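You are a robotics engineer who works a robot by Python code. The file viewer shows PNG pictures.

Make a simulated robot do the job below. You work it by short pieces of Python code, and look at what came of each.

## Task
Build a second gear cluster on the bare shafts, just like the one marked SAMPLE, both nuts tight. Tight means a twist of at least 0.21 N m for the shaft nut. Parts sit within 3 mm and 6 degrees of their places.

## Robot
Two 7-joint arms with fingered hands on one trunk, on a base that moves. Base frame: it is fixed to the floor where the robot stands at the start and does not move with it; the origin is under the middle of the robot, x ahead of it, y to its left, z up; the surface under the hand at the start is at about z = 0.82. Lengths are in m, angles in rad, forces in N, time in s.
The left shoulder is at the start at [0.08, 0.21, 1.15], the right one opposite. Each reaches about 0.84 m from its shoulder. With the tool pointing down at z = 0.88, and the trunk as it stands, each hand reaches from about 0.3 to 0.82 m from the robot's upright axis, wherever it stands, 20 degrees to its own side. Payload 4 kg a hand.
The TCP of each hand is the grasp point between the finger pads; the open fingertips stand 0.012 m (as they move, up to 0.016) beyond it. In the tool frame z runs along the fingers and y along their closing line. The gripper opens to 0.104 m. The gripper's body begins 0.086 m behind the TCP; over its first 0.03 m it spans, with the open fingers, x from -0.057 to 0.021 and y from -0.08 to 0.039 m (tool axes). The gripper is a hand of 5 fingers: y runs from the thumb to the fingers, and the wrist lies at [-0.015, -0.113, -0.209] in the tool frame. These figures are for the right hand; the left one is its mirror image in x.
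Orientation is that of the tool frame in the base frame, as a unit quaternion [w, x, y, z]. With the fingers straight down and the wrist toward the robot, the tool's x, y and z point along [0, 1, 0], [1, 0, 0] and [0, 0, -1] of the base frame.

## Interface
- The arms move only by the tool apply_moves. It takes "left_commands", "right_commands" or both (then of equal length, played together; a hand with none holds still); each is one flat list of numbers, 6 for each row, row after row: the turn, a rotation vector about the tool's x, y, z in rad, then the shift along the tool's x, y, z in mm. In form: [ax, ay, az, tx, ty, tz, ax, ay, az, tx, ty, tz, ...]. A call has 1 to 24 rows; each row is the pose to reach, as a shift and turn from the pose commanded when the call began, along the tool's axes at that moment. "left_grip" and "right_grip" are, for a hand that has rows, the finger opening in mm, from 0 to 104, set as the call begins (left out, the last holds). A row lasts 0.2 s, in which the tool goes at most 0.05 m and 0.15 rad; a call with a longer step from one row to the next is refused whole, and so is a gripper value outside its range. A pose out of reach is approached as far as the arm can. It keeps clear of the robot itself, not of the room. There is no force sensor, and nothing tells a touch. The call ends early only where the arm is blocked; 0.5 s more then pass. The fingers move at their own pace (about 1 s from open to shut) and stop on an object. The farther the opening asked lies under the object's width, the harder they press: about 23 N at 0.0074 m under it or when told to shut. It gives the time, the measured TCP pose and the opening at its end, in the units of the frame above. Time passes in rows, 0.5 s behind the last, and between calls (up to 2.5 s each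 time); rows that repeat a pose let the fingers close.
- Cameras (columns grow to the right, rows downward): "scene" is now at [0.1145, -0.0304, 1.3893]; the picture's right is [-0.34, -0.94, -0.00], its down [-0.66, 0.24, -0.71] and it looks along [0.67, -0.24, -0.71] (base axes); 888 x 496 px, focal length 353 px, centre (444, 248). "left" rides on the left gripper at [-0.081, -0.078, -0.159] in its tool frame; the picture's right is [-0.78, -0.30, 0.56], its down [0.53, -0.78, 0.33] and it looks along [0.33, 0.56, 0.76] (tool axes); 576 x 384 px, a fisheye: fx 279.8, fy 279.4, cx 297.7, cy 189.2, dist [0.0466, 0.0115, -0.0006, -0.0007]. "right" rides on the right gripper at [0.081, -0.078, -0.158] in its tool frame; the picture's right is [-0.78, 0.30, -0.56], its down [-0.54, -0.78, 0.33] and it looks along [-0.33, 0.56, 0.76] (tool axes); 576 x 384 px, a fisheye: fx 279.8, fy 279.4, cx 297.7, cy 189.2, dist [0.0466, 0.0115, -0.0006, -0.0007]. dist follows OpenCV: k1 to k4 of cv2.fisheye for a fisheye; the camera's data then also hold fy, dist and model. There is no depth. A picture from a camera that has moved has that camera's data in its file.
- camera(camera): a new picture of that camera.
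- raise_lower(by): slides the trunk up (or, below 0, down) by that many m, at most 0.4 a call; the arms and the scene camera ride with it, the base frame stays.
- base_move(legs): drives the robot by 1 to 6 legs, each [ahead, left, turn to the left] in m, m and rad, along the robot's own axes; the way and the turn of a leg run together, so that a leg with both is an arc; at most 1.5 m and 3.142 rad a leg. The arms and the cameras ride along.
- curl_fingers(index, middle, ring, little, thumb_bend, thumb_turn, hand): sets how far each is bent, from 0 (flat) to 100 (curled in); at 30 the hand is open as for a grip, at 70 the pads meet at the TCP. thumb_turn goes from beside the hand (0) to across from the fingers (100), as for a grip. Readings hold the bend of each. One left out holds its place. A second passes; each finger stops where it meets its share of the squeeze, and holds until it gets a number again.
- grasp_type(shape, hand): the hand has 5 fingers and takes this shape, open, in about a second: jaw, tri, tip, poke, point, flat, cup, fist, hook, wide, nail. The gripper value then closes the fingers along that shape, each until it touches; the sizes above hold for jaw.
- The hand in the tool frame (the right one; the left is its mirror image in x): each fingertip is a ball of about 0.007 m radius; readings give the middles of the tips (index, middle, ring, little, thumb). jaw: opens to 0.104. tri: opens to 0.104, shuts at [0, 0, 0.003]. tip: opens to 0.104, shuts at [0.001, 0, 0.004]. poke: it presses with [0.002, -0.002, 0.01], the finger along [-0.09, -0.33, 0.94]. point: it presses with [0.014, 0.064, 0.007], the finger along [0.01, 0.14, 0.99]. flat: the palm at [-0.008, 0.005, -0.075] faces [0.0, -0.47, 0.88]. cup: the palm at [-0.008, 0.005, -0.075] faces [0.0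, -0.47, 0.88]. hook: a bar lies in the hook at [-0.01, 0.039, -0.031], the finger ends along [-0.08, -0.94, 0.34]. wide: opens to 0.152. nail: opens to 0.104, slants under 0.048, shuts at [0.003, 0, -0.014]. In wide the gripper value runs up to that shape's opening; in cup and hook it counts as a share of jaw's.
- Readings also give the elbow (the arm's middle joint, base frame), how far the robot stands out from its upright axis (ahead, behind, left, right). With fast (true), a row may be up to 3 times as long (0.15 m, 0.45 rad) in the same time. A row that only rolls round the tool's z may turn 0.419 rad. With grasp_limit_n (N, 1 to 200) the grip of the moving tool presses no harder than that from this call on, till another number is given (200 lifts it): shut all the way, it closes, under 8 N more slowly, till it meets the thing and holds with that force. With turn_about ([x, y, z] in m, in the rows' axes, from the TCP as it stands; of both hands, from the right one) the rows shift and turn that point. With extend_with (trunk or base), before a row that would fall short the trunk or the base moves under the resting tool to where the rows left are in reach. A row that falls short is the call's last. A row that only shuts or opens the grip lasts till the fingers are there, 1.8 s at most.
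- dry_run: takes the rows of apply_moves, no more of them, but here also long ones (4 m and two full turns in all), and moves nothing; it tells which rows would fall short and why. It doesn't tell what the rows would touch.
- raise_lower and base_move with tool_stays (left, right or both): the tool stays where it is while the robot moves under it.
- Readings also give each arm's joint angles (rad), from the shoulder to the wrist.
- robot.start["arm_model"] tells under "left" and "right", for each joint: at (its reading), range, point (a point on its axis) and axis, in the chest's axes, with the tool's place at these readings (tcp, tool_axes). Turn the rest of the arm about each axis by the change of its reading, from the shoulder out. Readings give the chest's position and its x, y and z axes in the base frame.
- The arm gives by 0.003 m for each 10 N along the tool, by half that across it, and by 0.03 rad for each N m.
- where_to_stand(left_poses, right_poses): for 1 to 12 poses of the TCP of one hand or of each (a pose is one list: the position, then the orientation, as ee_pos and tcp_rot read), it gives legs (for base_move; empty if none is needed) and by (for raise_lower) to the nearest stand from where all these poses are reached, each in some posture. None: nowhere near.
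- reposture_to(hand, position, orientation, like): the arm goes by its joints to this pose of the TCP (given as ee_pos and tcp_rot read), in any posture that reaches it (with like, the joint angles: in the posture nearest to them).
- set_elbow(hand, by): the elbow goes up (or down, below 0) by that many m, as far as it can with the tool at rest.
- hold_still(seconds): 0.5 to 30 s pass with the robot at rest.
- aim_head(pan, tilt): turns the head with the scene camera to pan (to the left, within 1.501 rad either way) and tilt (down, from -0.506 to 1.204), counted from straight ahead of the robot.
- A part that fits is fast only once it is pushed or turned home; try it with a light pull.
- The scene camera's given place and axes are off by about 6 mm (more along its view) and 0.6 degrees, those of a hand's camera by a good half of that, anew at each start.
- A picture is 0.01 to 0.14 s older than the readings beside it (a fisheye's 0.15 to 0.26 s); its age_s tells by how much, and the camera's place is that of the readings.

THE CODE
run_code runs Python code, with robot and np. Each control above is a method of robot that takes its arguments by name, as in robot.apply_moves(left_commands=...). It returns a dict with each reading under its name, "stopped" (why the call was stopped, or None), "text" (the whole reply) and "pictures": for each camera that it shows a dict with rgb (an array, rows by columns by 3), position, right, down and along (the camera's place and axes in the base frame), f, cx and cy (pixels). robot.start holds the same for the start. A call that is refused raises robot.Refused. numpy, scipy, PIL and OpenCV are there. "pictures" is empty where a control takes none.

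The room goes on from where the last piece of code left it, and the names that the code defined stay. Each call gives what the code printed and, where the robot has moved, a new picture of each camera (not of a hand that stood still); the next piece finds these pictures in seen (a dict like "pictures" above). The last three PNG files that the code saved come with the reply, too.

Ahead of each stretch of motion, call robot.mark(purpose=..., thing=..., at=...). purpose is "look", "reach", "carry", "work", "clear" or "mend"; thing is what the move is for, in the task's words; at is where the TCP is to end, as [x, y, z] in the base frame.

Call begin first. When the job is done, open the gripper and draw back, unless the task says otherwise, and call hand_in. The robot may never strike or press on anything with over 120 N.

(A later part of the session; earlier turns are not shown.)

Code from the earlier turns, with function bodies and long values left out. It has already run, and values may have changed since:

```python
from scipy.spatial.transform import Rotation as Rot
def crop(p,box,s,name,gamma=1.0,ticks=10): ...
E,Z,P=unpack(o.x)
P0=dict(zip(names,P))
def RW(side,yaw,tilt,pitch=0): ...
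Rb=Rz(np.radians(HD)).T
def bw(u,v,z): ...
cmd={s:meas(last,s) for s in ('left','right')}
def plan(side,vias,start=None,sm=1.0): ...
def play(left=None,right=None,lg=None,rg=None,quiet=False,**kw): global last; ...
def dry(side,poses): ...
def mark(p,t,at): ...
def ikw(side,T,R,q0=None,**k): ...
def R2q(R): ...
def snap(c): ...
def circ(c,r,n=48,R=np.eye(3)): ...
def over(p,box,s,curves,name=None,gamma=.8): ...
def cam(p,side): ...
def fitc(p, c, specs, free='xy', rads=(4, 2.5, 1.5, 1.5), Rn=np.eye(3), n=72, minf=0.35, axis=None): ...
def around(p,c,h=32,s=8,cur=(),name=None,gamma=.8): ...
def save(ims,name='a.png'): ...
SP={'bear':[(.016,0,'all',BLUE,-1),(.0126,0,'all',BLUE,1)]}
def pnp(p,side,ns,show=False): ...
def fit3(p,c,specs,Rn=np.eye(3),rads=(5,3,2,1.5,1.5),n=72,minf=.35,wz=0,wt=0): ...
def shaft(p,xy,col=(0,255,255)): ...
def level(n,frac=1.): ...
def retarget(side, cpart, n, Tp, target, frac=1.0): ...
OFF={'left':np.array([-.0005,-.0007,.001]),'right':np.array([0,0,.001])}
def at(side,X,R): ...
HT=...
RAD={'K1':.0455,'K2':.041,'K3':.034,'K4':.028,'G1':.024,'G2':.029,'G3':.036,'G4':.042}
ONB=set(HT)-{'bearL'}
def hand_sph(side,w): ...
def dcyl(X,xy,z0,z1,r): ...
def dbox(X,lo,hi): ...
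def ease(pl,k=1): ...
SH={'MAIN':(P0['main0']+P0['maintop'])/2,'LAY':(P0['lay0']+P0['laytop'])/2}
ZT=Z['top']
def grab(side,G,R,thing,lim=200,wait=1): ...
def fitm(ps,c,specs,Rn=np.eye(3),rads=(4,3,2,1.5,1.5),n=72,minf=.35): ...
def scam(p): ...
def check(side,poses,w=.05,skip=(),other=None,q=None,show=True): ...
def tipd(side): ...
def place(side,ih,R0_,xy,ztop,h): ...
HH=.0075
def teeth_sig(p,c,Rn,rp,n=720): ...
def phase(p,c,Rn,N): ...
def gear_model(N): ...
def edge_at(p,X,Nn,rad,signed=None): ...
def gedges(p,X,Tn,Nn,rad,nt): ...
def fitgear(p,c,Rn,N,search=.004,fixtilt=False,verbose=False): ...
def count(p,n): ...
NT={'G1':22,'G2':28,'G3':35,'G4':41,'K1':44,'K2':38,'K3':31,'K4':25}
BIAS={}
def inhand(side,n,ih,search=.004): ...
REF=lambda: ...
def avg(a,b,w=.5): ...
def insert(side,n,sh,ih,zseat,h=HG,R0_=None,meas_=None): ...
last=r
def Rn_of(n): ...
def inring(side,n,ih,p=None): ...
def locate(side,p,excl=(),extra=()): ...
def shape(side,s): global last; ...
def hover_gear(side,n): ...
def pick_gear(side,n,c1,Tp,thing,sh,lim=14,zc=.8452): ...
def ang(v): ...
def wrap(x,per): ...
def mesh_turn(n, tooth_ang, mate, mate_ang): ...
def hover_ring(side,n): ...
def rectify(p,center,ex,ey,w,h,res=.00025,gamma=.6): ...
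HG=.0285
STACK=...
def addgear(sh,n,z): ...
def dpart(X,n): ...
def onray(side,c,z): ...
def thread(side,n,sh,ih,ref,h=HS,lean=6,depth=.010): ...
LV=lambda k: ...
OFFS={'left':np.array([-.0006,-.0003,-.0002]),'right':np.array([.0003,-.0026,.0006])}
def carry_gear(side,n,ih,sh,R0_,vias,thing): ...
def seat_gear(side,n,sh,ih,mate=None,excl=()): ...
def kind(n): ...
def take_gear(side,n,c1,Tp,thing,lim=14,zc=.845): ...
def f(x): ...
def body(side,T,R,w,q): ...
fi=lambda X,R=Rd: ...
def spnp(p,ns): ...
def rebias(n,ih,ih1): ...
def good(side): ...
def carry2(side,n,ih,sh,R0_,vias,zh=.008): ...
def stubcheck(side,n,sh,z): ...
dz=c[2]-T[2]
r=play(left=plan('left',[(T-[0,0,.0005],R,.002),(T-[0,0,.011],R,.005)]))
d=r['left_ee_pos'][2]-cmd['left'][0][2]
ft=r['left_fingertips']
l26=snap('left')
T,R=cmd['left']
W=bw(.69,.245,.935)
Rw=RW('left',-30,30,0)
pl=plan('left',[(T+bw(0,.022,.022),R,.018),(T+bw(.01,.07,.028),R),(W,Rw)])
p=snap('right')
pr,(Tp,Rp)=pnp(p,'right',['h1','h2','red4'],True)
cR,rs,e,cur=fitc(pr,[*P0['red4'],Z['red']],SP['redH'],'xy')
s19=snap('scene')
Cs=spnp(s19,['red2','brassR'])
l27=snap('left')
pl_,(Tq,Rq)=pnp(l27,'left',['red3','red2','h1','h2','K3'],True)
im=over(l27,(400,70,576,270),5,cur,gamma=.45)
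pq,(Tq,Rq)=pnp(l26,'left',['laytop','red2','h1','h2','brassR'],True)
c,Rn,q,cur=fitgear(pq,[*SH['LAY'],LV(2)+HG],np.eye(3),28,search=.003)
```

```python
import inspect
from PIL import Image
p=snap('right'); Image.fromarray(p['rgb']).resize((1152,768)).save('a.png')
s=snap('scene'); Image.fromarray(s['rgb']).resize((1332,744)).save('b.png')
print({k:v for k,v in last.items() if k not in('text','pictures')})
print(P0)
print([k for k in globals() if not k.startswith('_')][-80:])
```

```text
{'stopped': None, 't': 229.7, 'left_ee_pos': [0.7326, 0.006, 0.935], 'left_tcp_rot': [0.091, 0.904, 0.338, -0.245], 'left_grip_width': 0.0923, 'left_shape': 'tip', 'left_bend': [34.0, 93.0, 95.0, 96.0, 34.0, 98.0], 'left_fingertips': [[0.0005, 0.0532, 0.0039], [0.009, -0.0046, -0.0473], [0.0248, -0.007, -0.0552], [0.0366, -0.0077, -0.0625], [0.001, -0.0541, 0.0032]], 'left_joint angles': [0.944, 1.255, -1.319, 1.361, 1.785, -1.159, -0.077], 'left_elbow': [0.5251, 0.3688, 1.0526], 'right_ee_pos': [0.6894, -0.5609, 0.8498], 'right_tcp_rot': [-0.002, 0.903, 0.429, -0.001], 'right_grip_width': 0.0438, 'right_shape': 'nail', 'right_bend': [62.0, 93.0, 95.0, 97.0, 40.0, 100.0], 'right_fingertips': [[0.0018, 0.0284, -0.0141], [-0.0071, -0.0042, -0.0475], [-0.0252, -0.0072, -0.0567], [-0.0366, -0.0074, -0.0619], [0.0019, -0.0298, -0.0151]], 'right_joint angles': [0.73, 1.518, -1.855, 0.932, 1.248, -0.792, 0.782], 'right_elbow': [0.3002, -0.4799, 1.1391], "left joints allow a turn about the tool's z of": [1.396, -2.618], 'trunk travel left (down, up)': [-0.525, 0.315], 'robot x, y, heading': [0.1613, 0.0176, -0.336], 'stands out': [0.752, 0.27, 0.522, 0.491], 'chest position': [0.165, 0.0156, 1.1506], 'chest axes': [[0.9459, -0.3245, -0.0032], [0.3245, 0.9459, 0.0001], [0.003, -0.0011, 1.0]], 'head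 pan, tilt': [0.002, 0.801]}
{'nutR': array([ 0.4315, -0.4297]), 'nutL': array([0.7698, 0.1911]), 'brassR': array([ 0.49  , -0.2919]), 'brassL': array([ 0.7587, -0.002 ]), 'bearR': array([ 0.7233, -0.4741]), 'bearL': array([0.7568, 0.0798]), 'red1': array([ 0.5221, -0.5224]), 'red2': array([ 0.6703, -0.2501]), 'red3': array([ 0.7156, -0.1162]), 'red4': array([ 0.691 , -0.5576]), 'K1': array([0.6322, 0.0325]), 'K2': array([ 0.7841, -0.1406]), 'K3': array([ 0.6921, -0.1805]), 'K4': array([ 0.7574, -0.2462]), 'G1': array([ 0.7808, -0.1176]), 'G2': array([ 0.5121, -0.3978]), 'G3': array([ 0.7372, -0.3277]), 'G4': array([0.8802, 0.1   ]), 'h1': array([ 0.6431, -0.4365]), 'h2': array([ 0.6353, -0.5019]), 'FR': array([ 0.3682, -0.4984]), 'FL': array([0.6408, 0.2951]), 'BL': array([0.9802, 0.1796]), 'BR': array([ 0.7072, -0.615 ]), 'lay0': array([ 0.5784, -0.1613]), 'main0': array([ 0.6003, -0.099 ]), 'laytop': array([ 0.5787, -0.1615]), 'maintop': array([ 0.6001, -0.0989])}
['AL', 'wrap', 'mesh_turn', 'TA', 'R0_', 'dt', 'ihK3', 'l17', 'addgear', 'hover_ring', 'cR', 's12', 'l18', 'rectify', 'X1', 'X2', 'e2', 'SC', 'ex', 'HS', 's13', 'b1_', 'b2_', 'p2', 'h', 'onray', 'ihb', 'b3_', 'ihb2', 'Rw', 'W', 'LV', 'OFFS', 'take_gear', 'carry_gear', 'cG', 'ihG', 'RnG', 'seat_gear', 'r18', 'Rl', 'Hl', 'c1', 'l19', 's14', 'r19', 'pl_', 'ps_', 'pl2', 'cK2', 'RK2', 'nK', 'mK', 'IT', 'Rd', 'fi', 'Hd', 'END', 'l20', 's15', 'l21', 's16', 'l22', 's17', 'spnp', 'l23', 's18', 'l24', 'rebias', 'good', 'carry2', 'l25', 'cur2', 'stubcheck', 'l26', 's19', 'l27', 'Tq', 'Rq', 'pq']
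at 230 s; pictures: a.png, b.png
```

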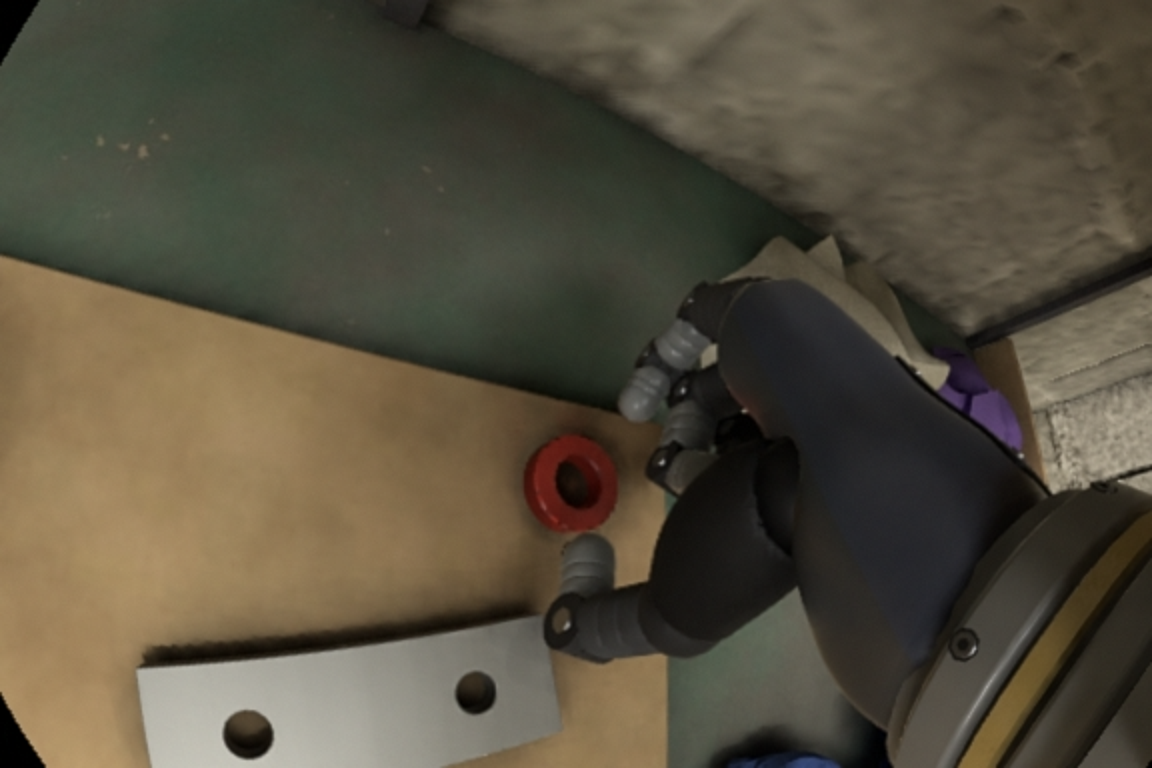

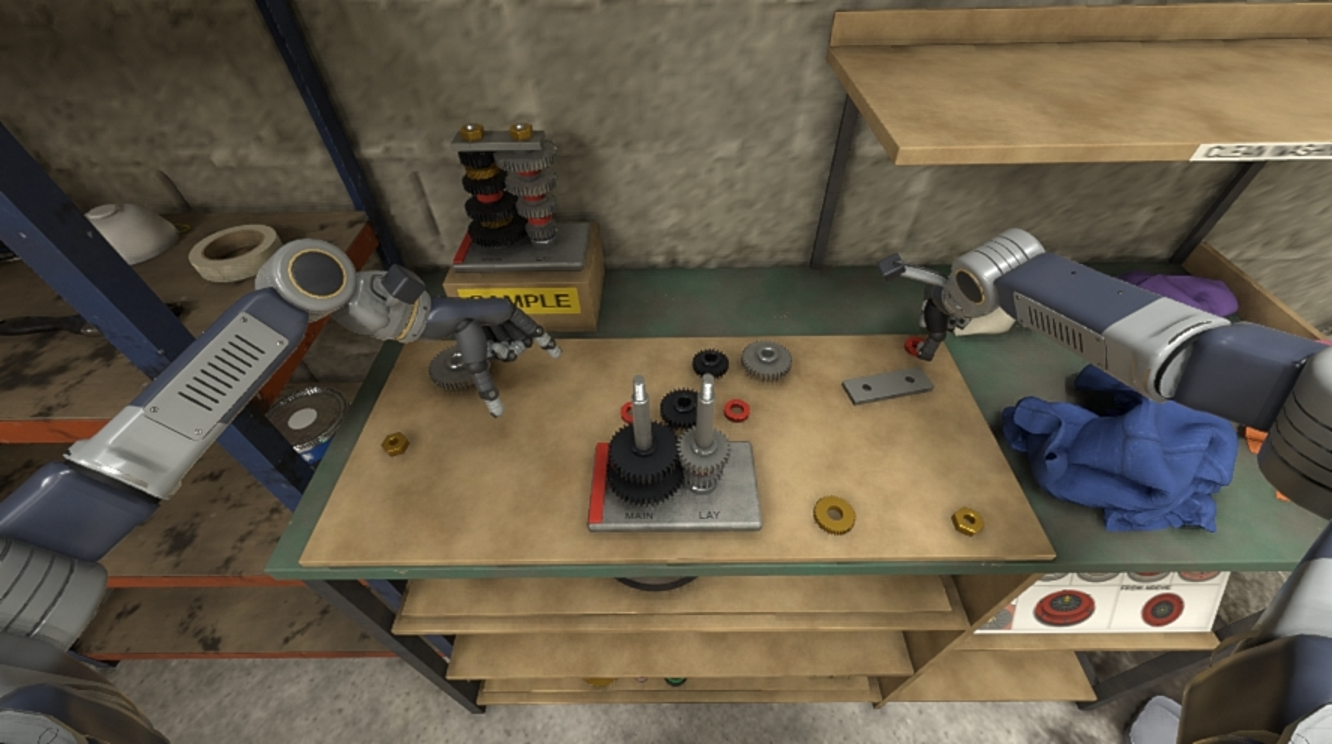

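```python
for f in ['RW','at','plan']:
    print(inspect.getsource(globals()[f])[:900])
p=snap('right')
pr,(Tp,Rp)=pnp(p,'right',['h1','h2','red4'],True)
print('off',cmd['right'][0]-Tp, np.degrees(Rot.from_matrix(Rp@cmd['right'][1].T).as_rotvec()))
c1,rs,e,cur=fitc(pr,np.r_[P0['red4'],Z['red']],SP['redH'],'xy'); print(c1,cR,e, 'in tool',Rp.T@(c1-Tp))
print(BIAS.get('red4'))
around(pr,c1,50,6,cur,'a.png')
print(RAD,HT,NT)
```

```text
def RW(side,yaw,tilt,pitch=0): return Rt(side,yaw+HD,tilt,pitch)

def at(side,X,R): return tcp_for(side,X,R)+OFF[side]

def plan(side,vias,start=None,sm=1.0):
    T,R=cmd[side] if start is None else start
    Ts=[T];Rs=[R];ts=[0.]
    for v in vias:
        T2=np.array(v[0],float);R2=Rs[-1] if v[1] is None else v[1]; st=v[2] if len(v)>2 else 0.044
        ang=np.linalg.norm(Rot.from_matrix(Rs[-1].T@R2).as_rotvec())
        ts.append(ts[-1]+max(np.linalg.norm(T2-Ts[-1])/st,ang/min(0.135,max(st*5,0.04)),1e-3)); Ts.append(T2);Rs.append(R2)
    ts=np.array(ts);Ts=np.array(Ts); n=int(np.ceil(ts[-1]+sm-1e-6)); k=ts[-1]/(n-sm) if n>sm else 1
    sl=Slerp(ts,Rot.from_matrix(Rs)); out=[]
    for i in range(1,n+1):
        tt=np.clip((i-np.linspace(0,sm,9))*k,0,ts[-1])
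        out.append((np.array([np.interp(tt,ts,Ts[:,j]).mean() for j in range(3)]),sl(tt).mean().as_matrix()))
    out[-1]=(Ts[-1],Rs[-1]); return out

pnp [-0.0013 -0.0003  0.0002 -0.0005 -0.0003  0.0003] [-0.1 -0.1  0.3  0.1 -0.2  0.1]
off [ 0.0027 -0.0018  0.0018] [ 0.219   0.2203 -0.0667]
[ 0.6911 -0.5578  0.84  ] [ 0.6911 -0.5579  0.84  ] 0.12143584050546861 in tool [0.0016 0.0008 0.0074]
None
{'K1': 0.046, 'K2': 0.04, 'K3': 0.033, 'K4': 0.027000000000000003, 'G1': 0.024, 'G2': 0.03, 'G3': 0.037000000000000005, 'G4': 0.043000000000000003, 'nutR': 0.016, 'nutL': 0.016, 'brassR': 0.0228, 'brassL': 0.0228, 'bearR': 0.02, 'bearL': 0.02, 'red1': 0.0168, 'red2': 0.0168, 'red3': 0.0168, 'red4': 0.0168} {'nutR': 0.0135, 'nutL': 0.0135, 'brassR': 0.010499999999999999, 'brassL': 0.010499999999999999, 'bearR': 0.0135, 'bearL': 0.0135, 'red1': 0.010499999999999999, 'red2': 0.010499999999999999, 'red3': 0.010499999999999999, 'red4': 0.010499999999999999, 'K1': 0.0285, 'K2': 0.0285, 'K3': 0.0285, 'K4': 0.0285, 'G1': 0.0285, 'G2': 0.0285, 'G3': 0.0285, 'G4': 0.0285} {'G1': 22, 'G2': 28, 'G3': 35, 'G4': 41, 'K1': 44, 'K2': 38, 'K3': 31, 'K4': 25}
at 230 s; pictures: a.png
```

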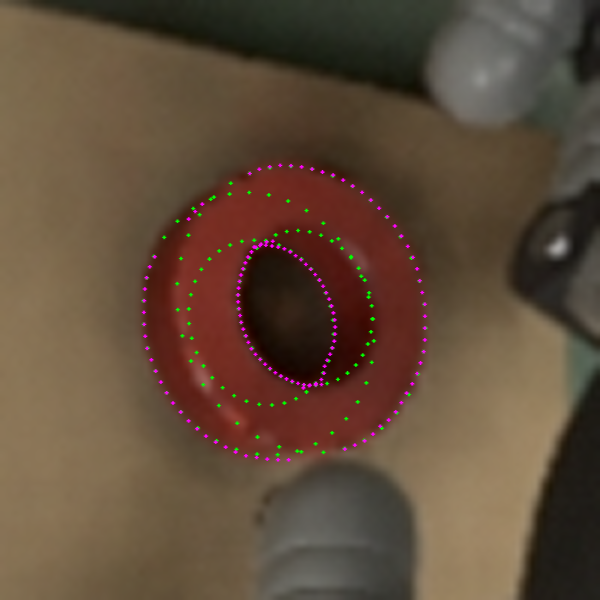

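```python
ZS=.8585; HG=.028; HS=.010; print([LV(k) for k in (1,2,3,4)], LV(4)+HG)
R=cmd['right'][1]; OFF['right']=np.array([.0024,-.0019,.0016])
G=np.r_[(c1-R@np.array([.0015,-.001,0]))[:2],.8235]+OFF['right']
mark('reach','red spacer',G)
play(right=plan('right',[(G+[0,0,.008],R,.014),(G,R,.006)]))
r=play(right=[cmd['right']]*3,rg=0,grasp_limit_n=5); print(tipd('right'),r['right_fingertips'])
ihR=(np.array([.0017,-.001,-.0165]),np.array([0,0,-1.]))
ih2,Rn,im,p=inring('right','red4',ihR); save([im]); print(ih2)
```

```text
[0.8585, 0.8965000000000001, 0.9345, 0.9725] 1.0005
right t 230.7 pos [ 0.692  -0.5597  0.8285] d_mm [-1.3  1.8  3.4] drot [ 0.11  0.31 -0.08] grip 0.0438 
  tips [0.0018, 0.0284, -0.0141] [0.0019, -0.0298, -0.0151] q [0.705, 1.471, -1.857, 0.88, 1.227, -0.764, 0.771] elbow(b) [ 0.4456 -0.3475  1.1265] chest z 1.1509  
right t 232.6 pos [ 0.6909 -0.5599  0.8269] d_mm [-2.4  1.6  1.8] drot [ 0.16  0.2  -0.08] grip 0.0269 
  tips [0.0024, 0.0207, -0.0132] [0.0032, -0.0234, -0.0142] q [0.709, 1.47, -1.861, 0.885, 1.22, -0.761, 0.78] elbow(b) [ 0.4434 -0.3491  1.1261] chest z 1.1507  
0.04411859018599756 [[0.0024, 0.0207, -0.0132], [-0.0083, -0.0041, -0.0556], [-0.0246, -0.0073, -0.0631], [-0.0365, -0.0072, -0.0679], [0.0032, -0.0234, -0.0142]]
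in hand shift mm [-1.3 -0.7  2.2] tilt change deg [ 1.1 -0.3  0. ] 0.12
(array([ 0.0004, -0.0017, -0.0143]), array([ 0.0192, -0.0054, -0.9998]))
at 233 s; pictures: scene, right, a.png
```

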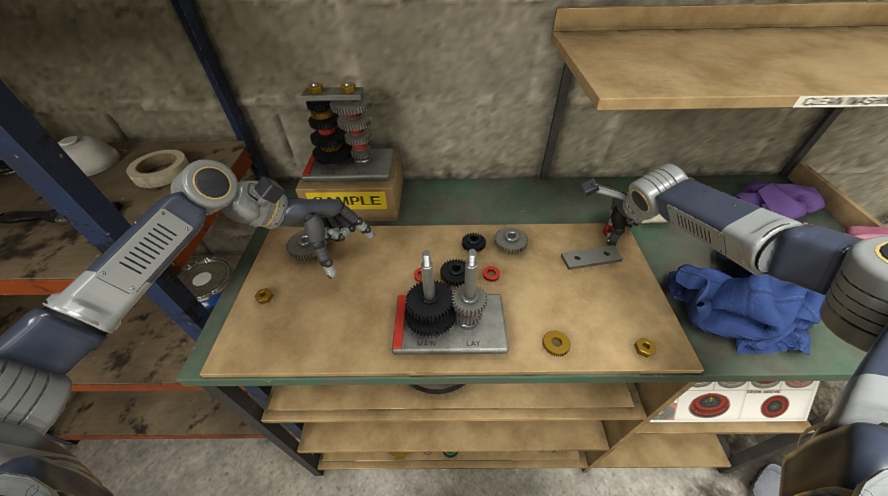

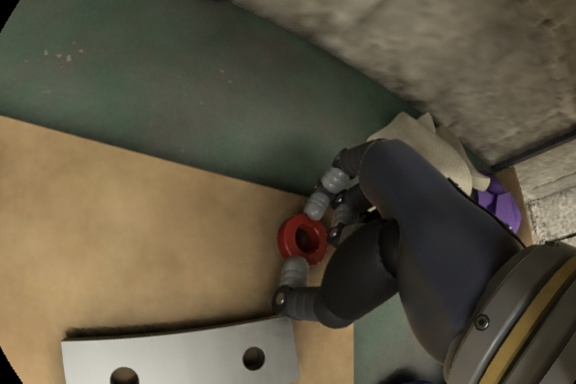

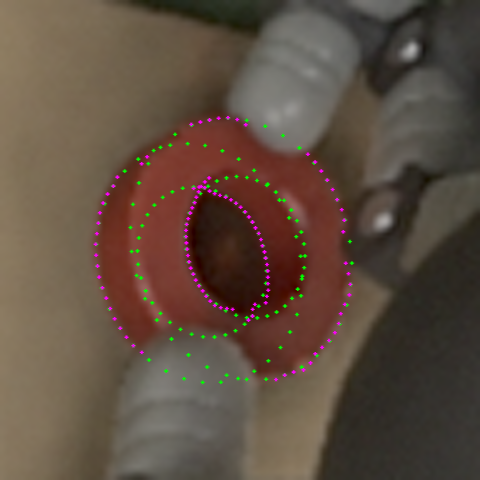

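```python
ihR=ih2; ONB.discard('red4')
OFF['right']=OFFS['right'].copy()
Rc=RW('right',20,0,0)
H,Rh=place('right',ihR,Rc,SH['MAIN'],ZT+HS+.012,HS)
mark('carry','red spacer',H)
G=cmd['right'][0]
play(right=ease(plan('right',[(G+[0,0,.032],None,.008)])))
print(tipd('right'))
ih2,Rn,im,p=inring('right','red4',ihR); save([im]); print(ih2)
for yaw in (-20,0,20,35,50):
    H,Rh=place('right',ih2,RW('right',yaw,0,0),SH['MAIN'],ZT+HS+.012,HS)
    print(yaw,end=' '); check('right',[(H,Rh),(H-[0,0,.05],Rh)],.03)
```

```text
right t 233.9 pos [ 0.6909 -0.5595  0.857 ] d_mm [-2.4  2.  -0.1] drot [ 0.26  0.25 -0.08] grip 0.0279 
  tips [0.001, 0.0193, -0.0136] [0.0022, -0.0238, -0.0154] q [0.728, 1.518, -1.82, 0.927, 1.241, -0.819, 0.764] elbow(b) [ 0.4388 -0.3544  1.1393] chest z 1.1498  
0.04315425819082052
in hand shift mm [-0.9 -0.2  1.2] tilt change deg [ 1.1 -1.6  0.1] 0.13
(array([-0.0005, -0.0019, -0.0131]), array([ 0.0388, -0.033 , -0.9987]))
-20 2 rows; ik err 0.0000 margin 0.24; MAIN -2(r1 s8), LAY 1(r1 s13)
0 2 rows; ik err 0.0000 margin 0.25; MAIN -2(r1 s8), LAY 8(r1 s12)
20 2 rows; ik err 0.0000 margin 0.28; MAIN -2(r1 s8), LAY 14(r1 s12)
35 2 rows; ik err 0.0000 margin 0.31; MAIN -2(r1 s8), LAY 24(r1 s12)
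50 2 rows; ik err 0.0000 margin 0.34; MAIN -2(r1 s8)
at 234 s; pictures: scene, right, a.png
```

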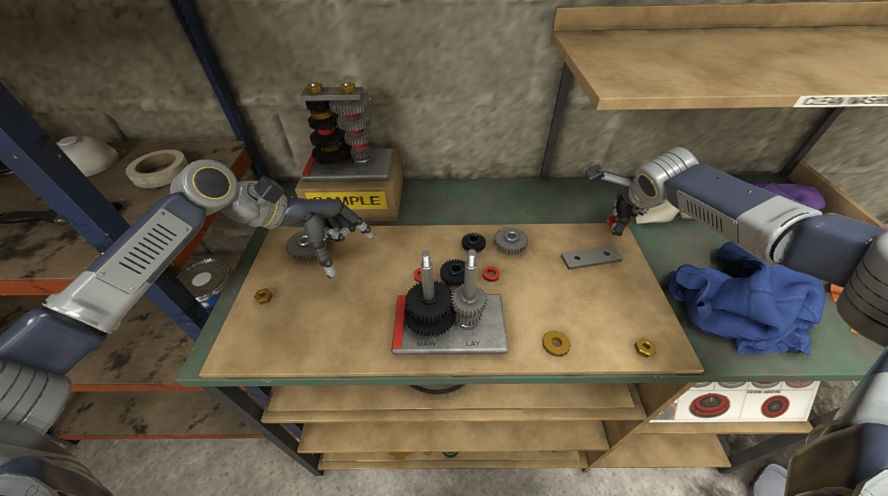

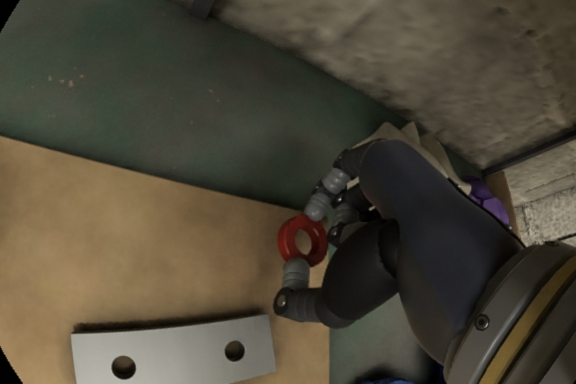

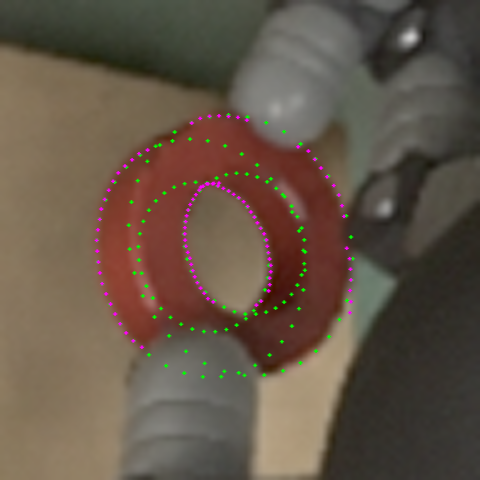

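```python
ref=ih2
ihR=(onray('right',ih2[0],-.0152),avg(ihR,ih2,.3)[1]); print(ihR)
H,Rh=place('right',ihR,RW('right',25,0,0),SH['MAIN'],ZT+HS+.008,HS)
G,Rg=cmd['right']
pl=plan('right',[(bw(.75,-.22,.90),RW('right',-8,0,0),.04),(bw(.65,-.06,1.03),RW('right',12,0,0),.044),(H+bw(.005,-.03,.022)-bw(0,0,0),Rh,.04),(H+[0,0,.012],Rh,.024),(H,Rh,.008)],sm=1.5)
check('right',pl,.03); dry('right',pl)
print(np.round(np.array([Rb@t for t,_ in pl]),3))
```

```text
(array([ 0.0007, -0.003 , -0.0152]), array([ 0.0251, -0.0137, -0.9996]))
17 rows; ik err 0.0000 margin 0.31; MAIN 2(r16 s4), LAY 8(r11 s4)
17 rows: every row is in reach
right fingertips at the last pose, as now bent (base frame): [[0.62, -0.096, 1.044], [0.6, -0.109, 1.084], [0.6, -0.127, 1.092], [0.599, -0.138, 1.096], [0.577, -0.101, 1.046]]
[[ 0.83  -0.295  0.862]
 [ 0.806 -0.273  0.873]
 [ 0.78  -0.248  0.886]
 [ 0.755 -0.223  0.9  ]
 [ 0.734 -0.195  0.92 ]
 [ 0.716 -0.166  0.944]
 [ 0.698 -0.136  0.968]
 [ 0.679 -0.107  0.992]
 [ 0.661 -0.078  1.015]
 [ 0.646 -0.046  1.031]
 [ 0.634 -0.01   1.038]
 [ 0.623  0.026  1.045]
 [ 0.612  0.06   1.049]
 [ 0.606  0.087  1.047]
 [ 0.603  0.1    1.04 ]
 [ 0.603  0.102  1.033]
 [ 0.603  0.102  1.03 ]]
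at 234 s; pictures: scene
```

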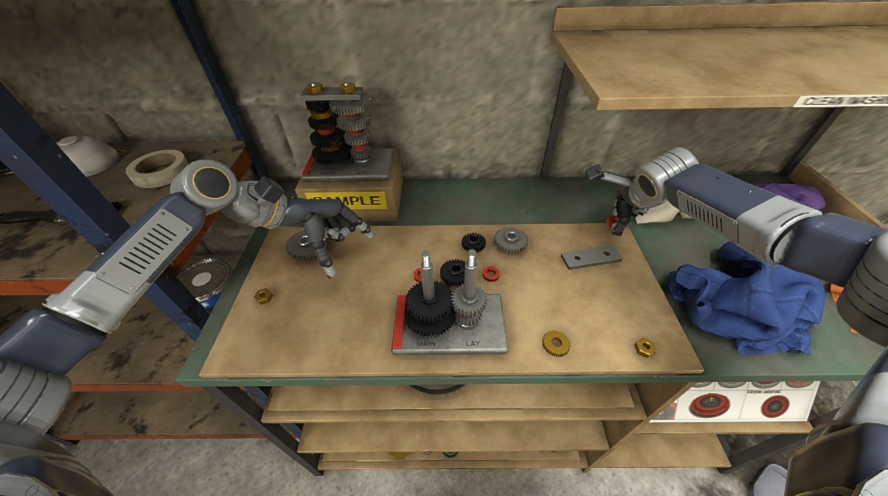

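```python
mark('carry','red spacer',H)
play(right=ease(pl,2))
ih2,Rn,im,p=inring('right','red4',ref); print(ih2)
pr,(Tp,Rp)=locate('right',p,extra=['laytop'])
c=onray('right',ih2[0],-.0152); e=Tp+Rp@(c-ih2[1]*HS)-np.r_[SH['MAIN'],ZT]; print('bottom off axis',e)
save([im,around(pr,[*SH['MAIN'],ZT],48,5,shaft(pr,SH['MAIN'])[:2]+shaft(pr,SH['LAY'])[:2],gamma=.6)])
```

```text
right t 238.2 pos [ 0.6006 -0.0997  1.0306] d_mm [-2.6  1.8  0.3] drot [-0.03  0.19  0.1 ] grip 0.0259 
  tips [0.0015, 0.0188, -0.0138] [0.0025, -0.0221, -0.0138] q [0.363, 1.794, -1.395, 1.799, 1.295, -1.347, 1.073] elbow(b) [ 0.497  -0.2607  1.2112] chest z 1.149  
in hand shift mm [ 1.  -0.6  1.2] tilt change deg [-0.4 -5.8  0.5] 0.13
(array([ 0.0005, -0.0026, -0.0119]), array([ 0.0318, -0.1347, -0.9904]))
['laytop', 'brassR', 'red3'] pnp [ 0.0003 -0.0016  0.0016 -0.0012 -0.0025 -0.0016] [ 0.1 -0.2 -0.4  0.5]
off [ 1.  -2.3  1.1] rot [0.16 0.37 0.32]
bottom off axis [-0.0009  0.0013  0.0077]
at 238 s; pictures: scene, right, a.png
```

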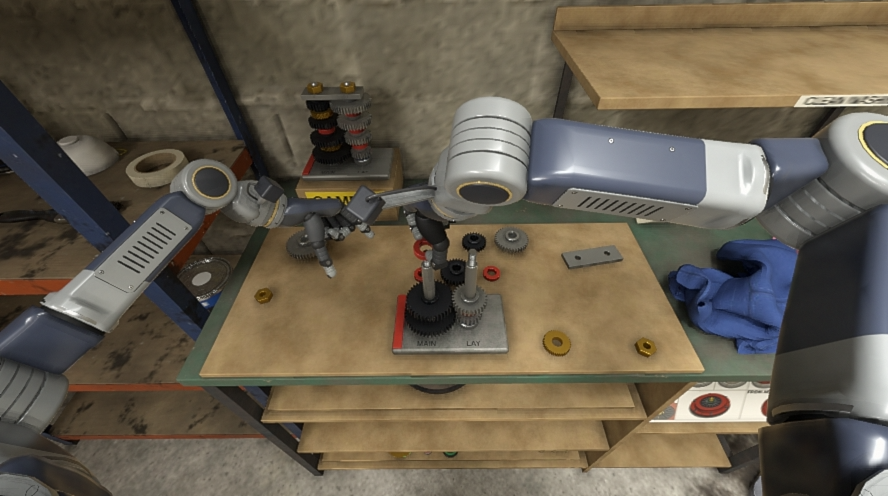

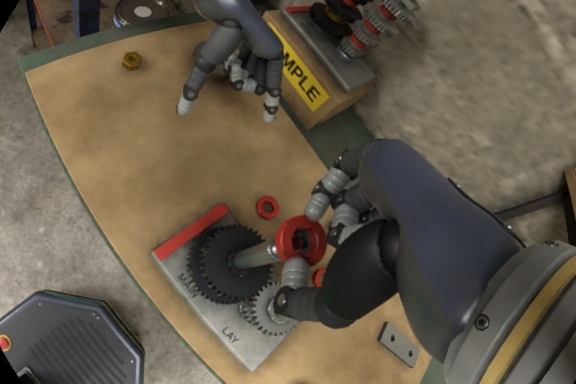

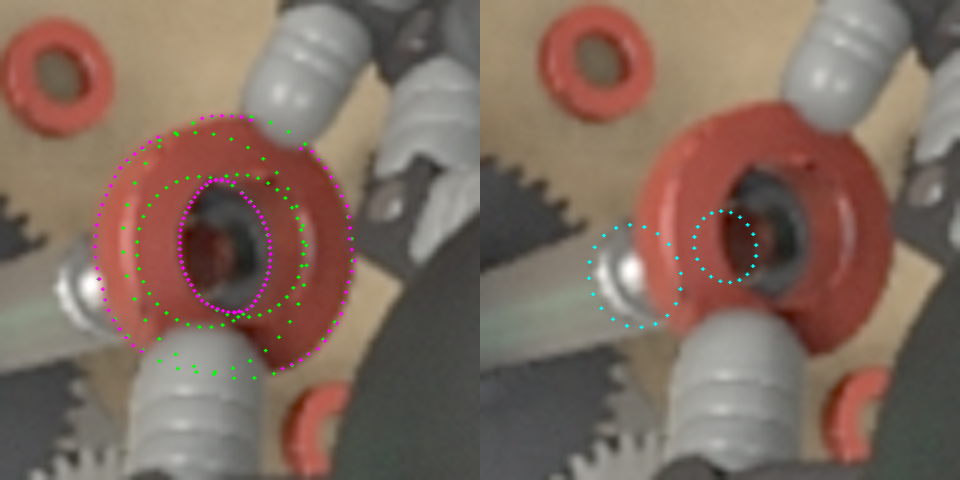

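```python
OFF['right']=np.array([.0006,-.0025,.0008])
nn=np.array([.025,-.11,-.99]); nn/=np.linalg.norm(nn)
ref=ih2; ihR=(onray('right',ih2[0],-.0138),nn); print(ihR)
mark('carry','red spacer',[*SH['MAIN'],.985])
ok=thread('right','red4','MAIN',ihR,ref); print(ok,tipd('right'))
```

```text
(array([ 0.0016, -0.0036, -0.0138]), array([ 0.0251, -0.1104, -0.9936]))
at shoulder d [-1.7  2.1 -0.2] [0.0015, 0.0188, -0.0138] [-0.0078, -0.004, -0.054] [0.0026, -0.0244, -0.0141]
in hand shift mm [ 1.6 -1.1 -1.1] tilt change deg [-0.4 -1.6  0.2] 0.16
True 0.04321504367694195
at 240 s; pictures: scene, right, a.png
```

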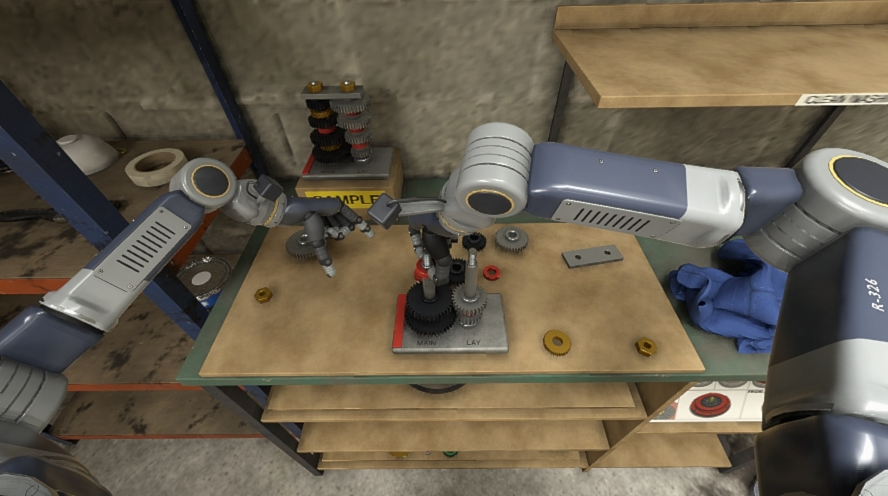

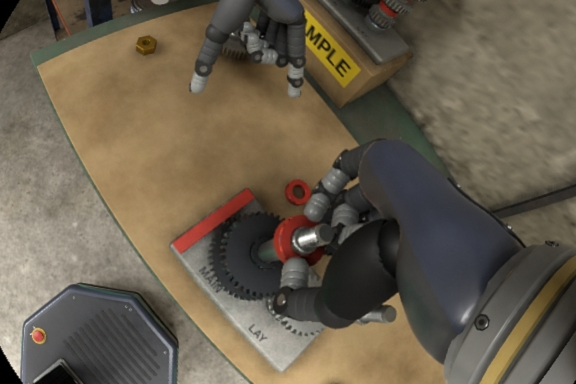

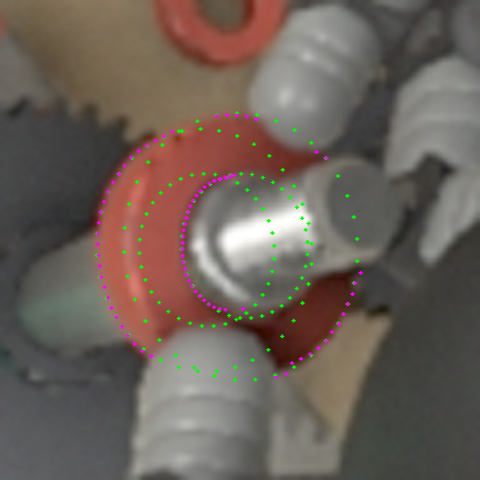

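```python
for k in SH: STACK[k]=[(.848,ZS,.02)]
addgear('MAIN','K1',LV(1)); STACK['MAIN'].append((LV(1)+HG,LV(2),.023)); addgear('MAIN','K2',LV(2)); STACK['MAIN'].append((LV(2)+HG,LV(3),.017))
addgear('LAY','G1',LV(1)); STACK['LAY'].append((LV(1)+HG,LV(2),.017)); addgear('LAY','G2',LV(2))
Wr=(bw(.70,-.11,.93),RW('right',60,0,0))
for tilt in (20,30,40):
  for yaw in (-35,-45,-55,-65,-75):
    R=RW('left',yaw,tilt,0); G=at('left',[*P0['K3'],.8455],R)+R[:,1]*.004
    print(tilt,yaw,end=' '); check('left',[(G,R),(G+[0,0,.04],R)],.078,skip=('K3',),other=Wr)
```

```text
20 -35 2 rows; ik err 0.0000 margin 0.86; K4 5(r0 s1), MAIN 8(r0 s19), base 14(r0 s4)
20 -45 2 rows; ik err 0.0000 margin 0.87; K4 8(r0 s1), MAIN 10(r0 s19), base 19(r0 s4), red3 24(r0 s4)
20 -55 2 rows; ik err 0.0000 margin 0.87; K4 13(r0 s1), red3 17(r0 s4), red2 17(r0 s0), MAIN 18(r0 s19), base 24(r0 s4)
20 -65 2 rows; ik err 0.0000 margin 0.76; red2 9(r0 s0), red3 11(r0 s4), K4 20(r0 s11)
20 -75 2 rows; ik err 0.0000 margin 0.57; red2 3(r0 s0), red3 6(r0 s4), K4 18(r0 s11)
30 -35 2 rows; ik err 0.0000 margin 0.93; K4 4(r0 s1), base 14(r0 s4), MAIN 23(r0 s19)
30 -45 2 rows; ik err 0.0000 margin 0.93; K4 5(r0 s1), base 19(r0 s4), red3 22(r0 s5)
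30 -55 2 rows; ik err 0.0000 margin 0.74; K4 10(r0 s1), red3 17(r0 s4), red2 17(r0 s0), base 24(r0 s4)
30 -65 2 rows; ik err 0.0000 margin 0.51; red2 9(r0 s0), red3 11(r0 s4), K4 13(r0 s11)
30 -75 2 rows; ik err 0.0000 margin 0.16; red2 3(r0 s0), red3 6(r0 s4), K4 10(r0 s11)
40 -35 2 rows; ik err 0.0000 margin 0.97; K4 2(r0 s1), base 14(r0 s4), bench 18(r0 s13), red3 23(r0 s12)
40 -45 2 rows; ik err 0.0000 margin 0.77; K4 3(r0 s1), bench 18(r0 s13), red3 18(r0 s5), base 19(r0 s4)
40 -55 2 rows; ik err 0.0000 margin 0.51; K4 8(r0 s1), red3 14(r0 s5), red2 17(r0 s0), bench 18(r0 s13), base 24(r0 s4)
40 -65 2 rows; ik err 0.0000 margin 0.09; K4 6(r0 s11), red2 9(r0 s0), red3 11(r0 s4), bench 18(r0 s13)
40 -75 2 rows; ik err 0.0245 margin 0.16; K4 1(r0 s13), red2 2(r0 s0), red3 6(r0 s4), sample 10(r0 s18), bench 18(r0 s13)
at 240 s; pictures: none, as the robot has not moved
```

```python
def mutual(pl,prr,wl=.08,wr=.05):
    n=max(len(pl),len(prr)); pl=pl+[pl[-1]]*(n-len(pl)); prr=prr+[prr[-1]]*(n-len(prr)); ql=qr=None; out=[]
    for a,b in zip(pl,prr):
        ql=ikw('left',*a,ql,it=12,cen=.05)[0]; qr=ikw('right',*b,qr,it=12,cen=.05)[0]
        X,r=body('left',*a,wl,ql); Y,s=body('right',*b,wr,qr); out.append((np.linalg.norm(X[:,None]-Y[None],axis=2)-r[:,None]-s[None]).min())
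    print('mutual min mm',int(min(out)*1000),'at row',int(np.argmin(out)))
RK=RW('left',-53,30,0); OFF['left']=OFFS['left'].copy()
GK=at('left',[*P0['K3'],.8455],RK)+RK[:,1]*.004
T,R=cmd['right']
Wr=(bw(.70,-.11,.93),RW('right',60,0,0))
prr=[cmd['right']]*2+plan('right',[(T+[0,0,.06],R,.03),(bw(.63,.0,1.055),RW('right',35,0,0),.04),(bw(.68,-.09,1.0),RW('right',52,0,0),.044),Wr],sm=1.5)
pll=plan('left',[(GK+bw(0,.04,.07),RK,.035),(GK+[0,0,.045],RK,.025),(GK+[0,0,.033],RK,.008)],sm=1.5)
pll=[cmd['left']]*4+pll
check('right',prr,.046,other=cmd['left']); check('left',pll,.084,other=Wr); mutual(pll,prr); print(len(pll),len(prr))
```

```text
13 rows; ik err 0.0000 margin 0.43; MAIN 4(r0 s8), LAY 14(r5 s4)
14 rows; ik err 0.0000 margin 0.78; K3 20(r13 s4)
mutual min mm 90 at row 12
14 13
at 240 s; pictures: none, as the robot has not moved
```

```python
mark('reach','third black gear',GK)
play(left=ease(pll,2),right=prr,lg=82,rg=46)
cK,Tp=hover_gear('left','K3')
s=snap('scene'); crop(s,(360,220,540,370),5,'b.png',gamma=.7);
```

```text
left t 244.9 pos [ 0.6948 -0.1857  0.881 ] d_mm [-0.2 -0.5  0.4] drot [0.16 0.21 0.17] grip 0.0821 
  tips [0.0005, 0.0472, 0.0042] [-0.0001, -0.0495, 0.0029] q [0.304, 1.251, -1.297, 0.89, 1.862, -1.154, -0.36] elbow(b) [0.4894 0.3847 1.0488] chest z 1.1466  
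right t 244.9 pos [ 0.6244 -0.3316  0.9286] d_mm [-1.1  1.4 -1.4] drot [ 0.2   0.16 -0.19] grip 0.0462 
  tips [0.0007, 0.0307, -0.0145] [0.0006, -0.0311, -0.0148] q [0.86, 1.34, -1.323, 1.421, 1.635, -1.218, -0.564] elbow(b) [ 0.4062 -0.3736  1.0766] chest z 1.1466  
['brassR', 'red3', 'red2'] pnp [ 0.0013 -0.0007  0.0008  0.0003  0.0012  0.0009] [ 0.  -0.  -0.1 -0.1  0.2  0.1]
off [ 0.1 -0.6  1.3] rot [0.21 0.23 0.16]
K3 off map mm [-0.5 -0.9  0. ] bias [-0.1  0.2  1.2] [-0.7 -1.3] (0.21, 0.36, 0.62)
at 245 s; pictures: scene, right, left, a.png, b.png
```

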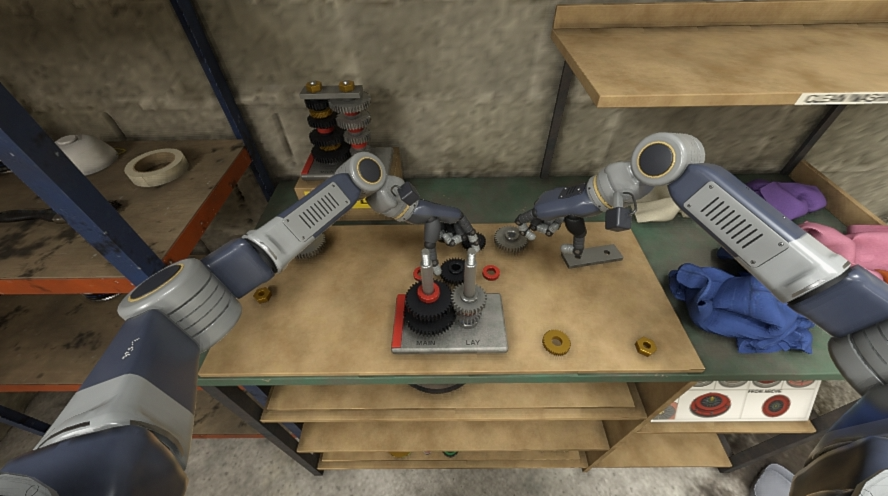

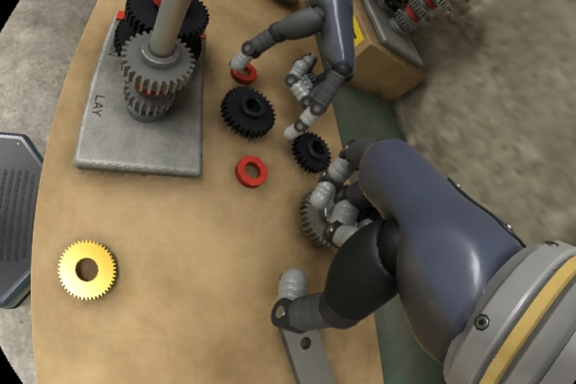

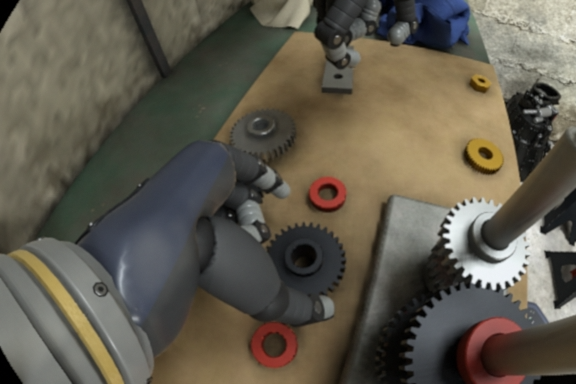

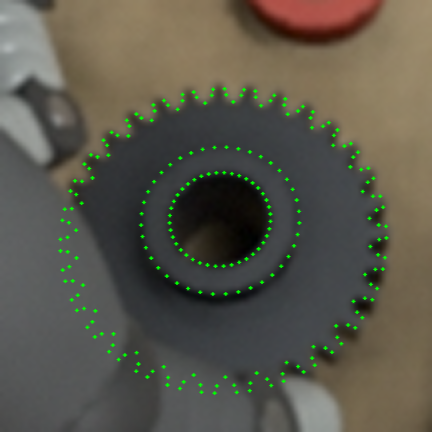

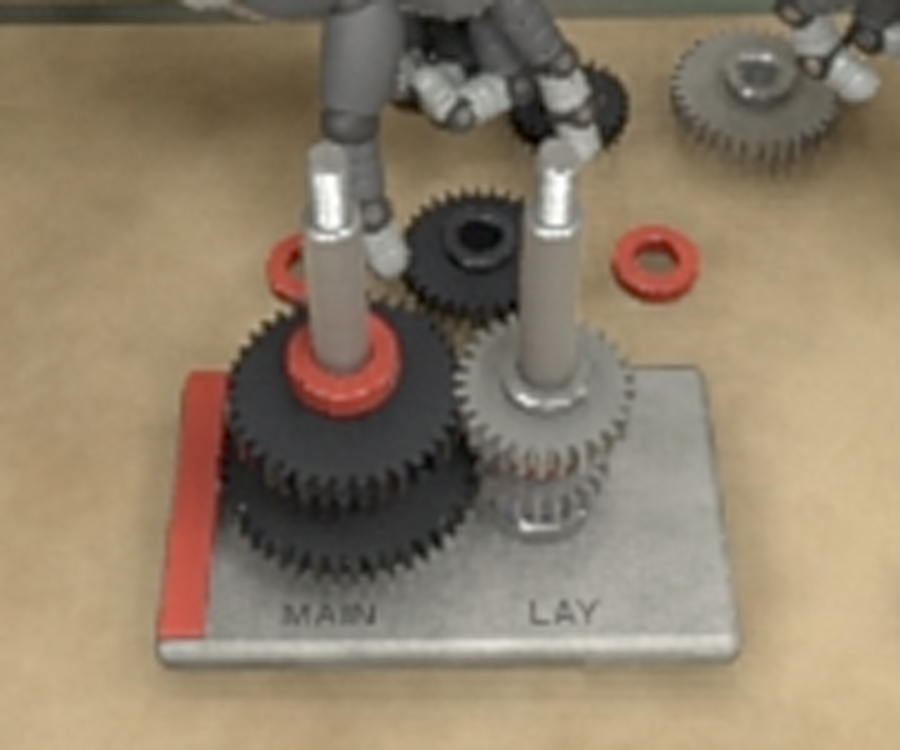

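```python
def take2(side,n,c1,Tp,thing,lim=12,zc=.8454,dy=.005,wait=2):
    off=cmd[side][0]-Tp; OFF[side]=np.r_[off[:2],(OFF[side][2]+2*off[2])/3]
    R=cmd[side][1]; G=at(side,[*c1[:2],zc],R)+R[:,1]*dy; ih=(R.T@(c1-G+OFF[side]),R.T@[0,0,1.])
    gap=grab(side,G,R,thing,lim=lim,wait=wait); print('good',good(side),'want',2*NT[n]/1000+.007)
    ih1,Rn,im,_=inhand(side,n,ih); save([im]); return ih,ih1
ih0,ih1=take2('left','K3',cK,Tp,'third black gear')
```

```text
left t 245.9 pos [ 0.6956 -0.1869  0.8479] d_mm [ 0.   0.5 -0.7] drot [0.16 0.21 0.17] grip 0.0821 
  tips [0.0005, 0.0472, 0.0042] [-0.0001, -0.0495, 0.0029] q [0.274, 1.199, -1.309, 0.82, 1.864, -1.117, -0.438] elbow(b) [0.4896 0.3717 1.0386] chest z 1.1501  
left t 248.2 pos [ 0.6956 -0.1869  0.848 ] d_mm [ 0.   0.5 -0.6] drot [0.16 0.21 0.17] grip 0.0517 
  tips [0.0, 0.0279, 0.0042] [-0.0001, -0.0399, 0.0032] q [0.274, 1.199, -1.309, 0.822, 1.864, -1.117, -0.436] elbow(b) [0.4899 0.3738 1.0381] chest z 1.1501  
tip distance 0.06780744796849385
good True want 0.069
in hand shift mm [-0.6  1.6  0.3] tilt change deg [-0.4 -1.3  0.2] (0.22, 0.3, 0.66)
at 248 s; pictures: scene, left, a.png
```

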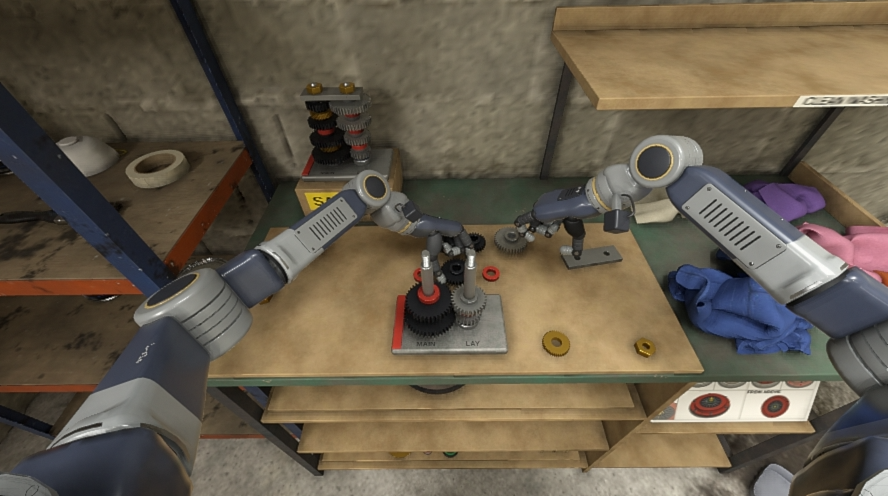

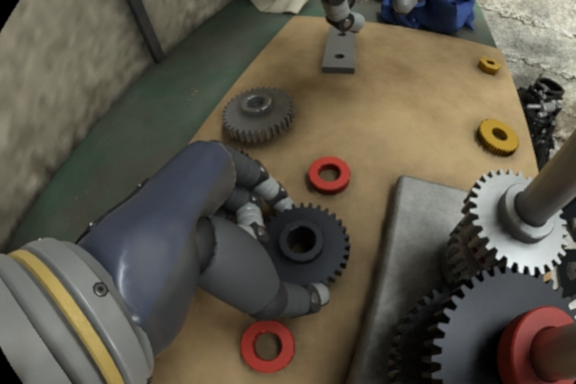

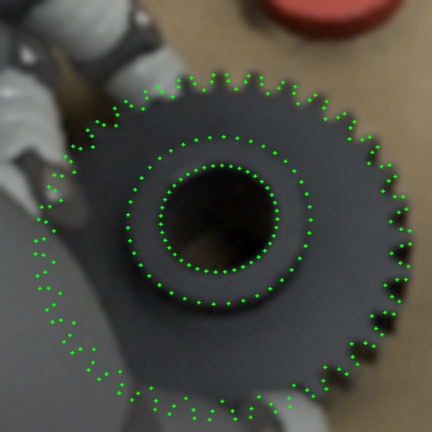

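```python
ih=rebias('K3',ih0,ih1); ih=(avg(ih0,ih1,.8)[0],ih[1]); ONB.discard('K3')
mark('carry','third black gear',[*SH['MAIN'],.95])
G=cmd['left'][0]
play(left=ease(plan('left',[(G+[0,0,.008],None,.008),(G+[0,0,.032],None,.014)])))
ih2,Rn,im,p=inhand('left','K3',ih); save([im]); print(good('left'),tipd('left'))
for yaw in (-53,-45,-35,-25):
    H,R=place('left',ih2,RW('left',yaw,30,0),SH['MAIN'],LV(3)+HG,HG); print(yaw,end=' '); check('left',[(H+[0,0,.1],R),(H+[0,0,.05],R),(H,R)],.066)
```

```text
left t 249.6 pos [ 0.6949 -0.1885  0.88  ] d_mm [-0.7 -1.1 -0.6] drot [0.16 0.21 0.17] grip 0.0515 
  tips [0.0, 0.0279, 0.0042] [0.0004, -0.0406, 0.0037] q [0.295, 1.243, -1.29, 0.88, 1.852, -1.15, -0.367] elbow(b) [0.4924 0.3787 1.0497] chest z 1.1501  
in hand shift mm [-0.1 -0.3  0.7] tilt change deg [-1.8 -0.1  1.1] (0.25, 0.31, 0.62)
True 0.06850299263535865
-53 3 rows; ik err 0.0000 margin 0.67; MAINstack 15(r2 s4), MAIN 17(r1 s8)
-45 3 rows; ik err 0.0000 margin 0.71; MAINstack 15(r2 s4), MAIN 17(r1 s8)
-35 3 rows; ik err 0.0000 margin 0.69; MAINstack 15(r2 s4), MAIN 17(r1 s8)
-25 3 rows; ik err 0.0000 margin 0.65; MAINstack 15(r2 s4), MAIN 17(r1 s8)
at 250 s; pictures: scene, left, a.png
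```

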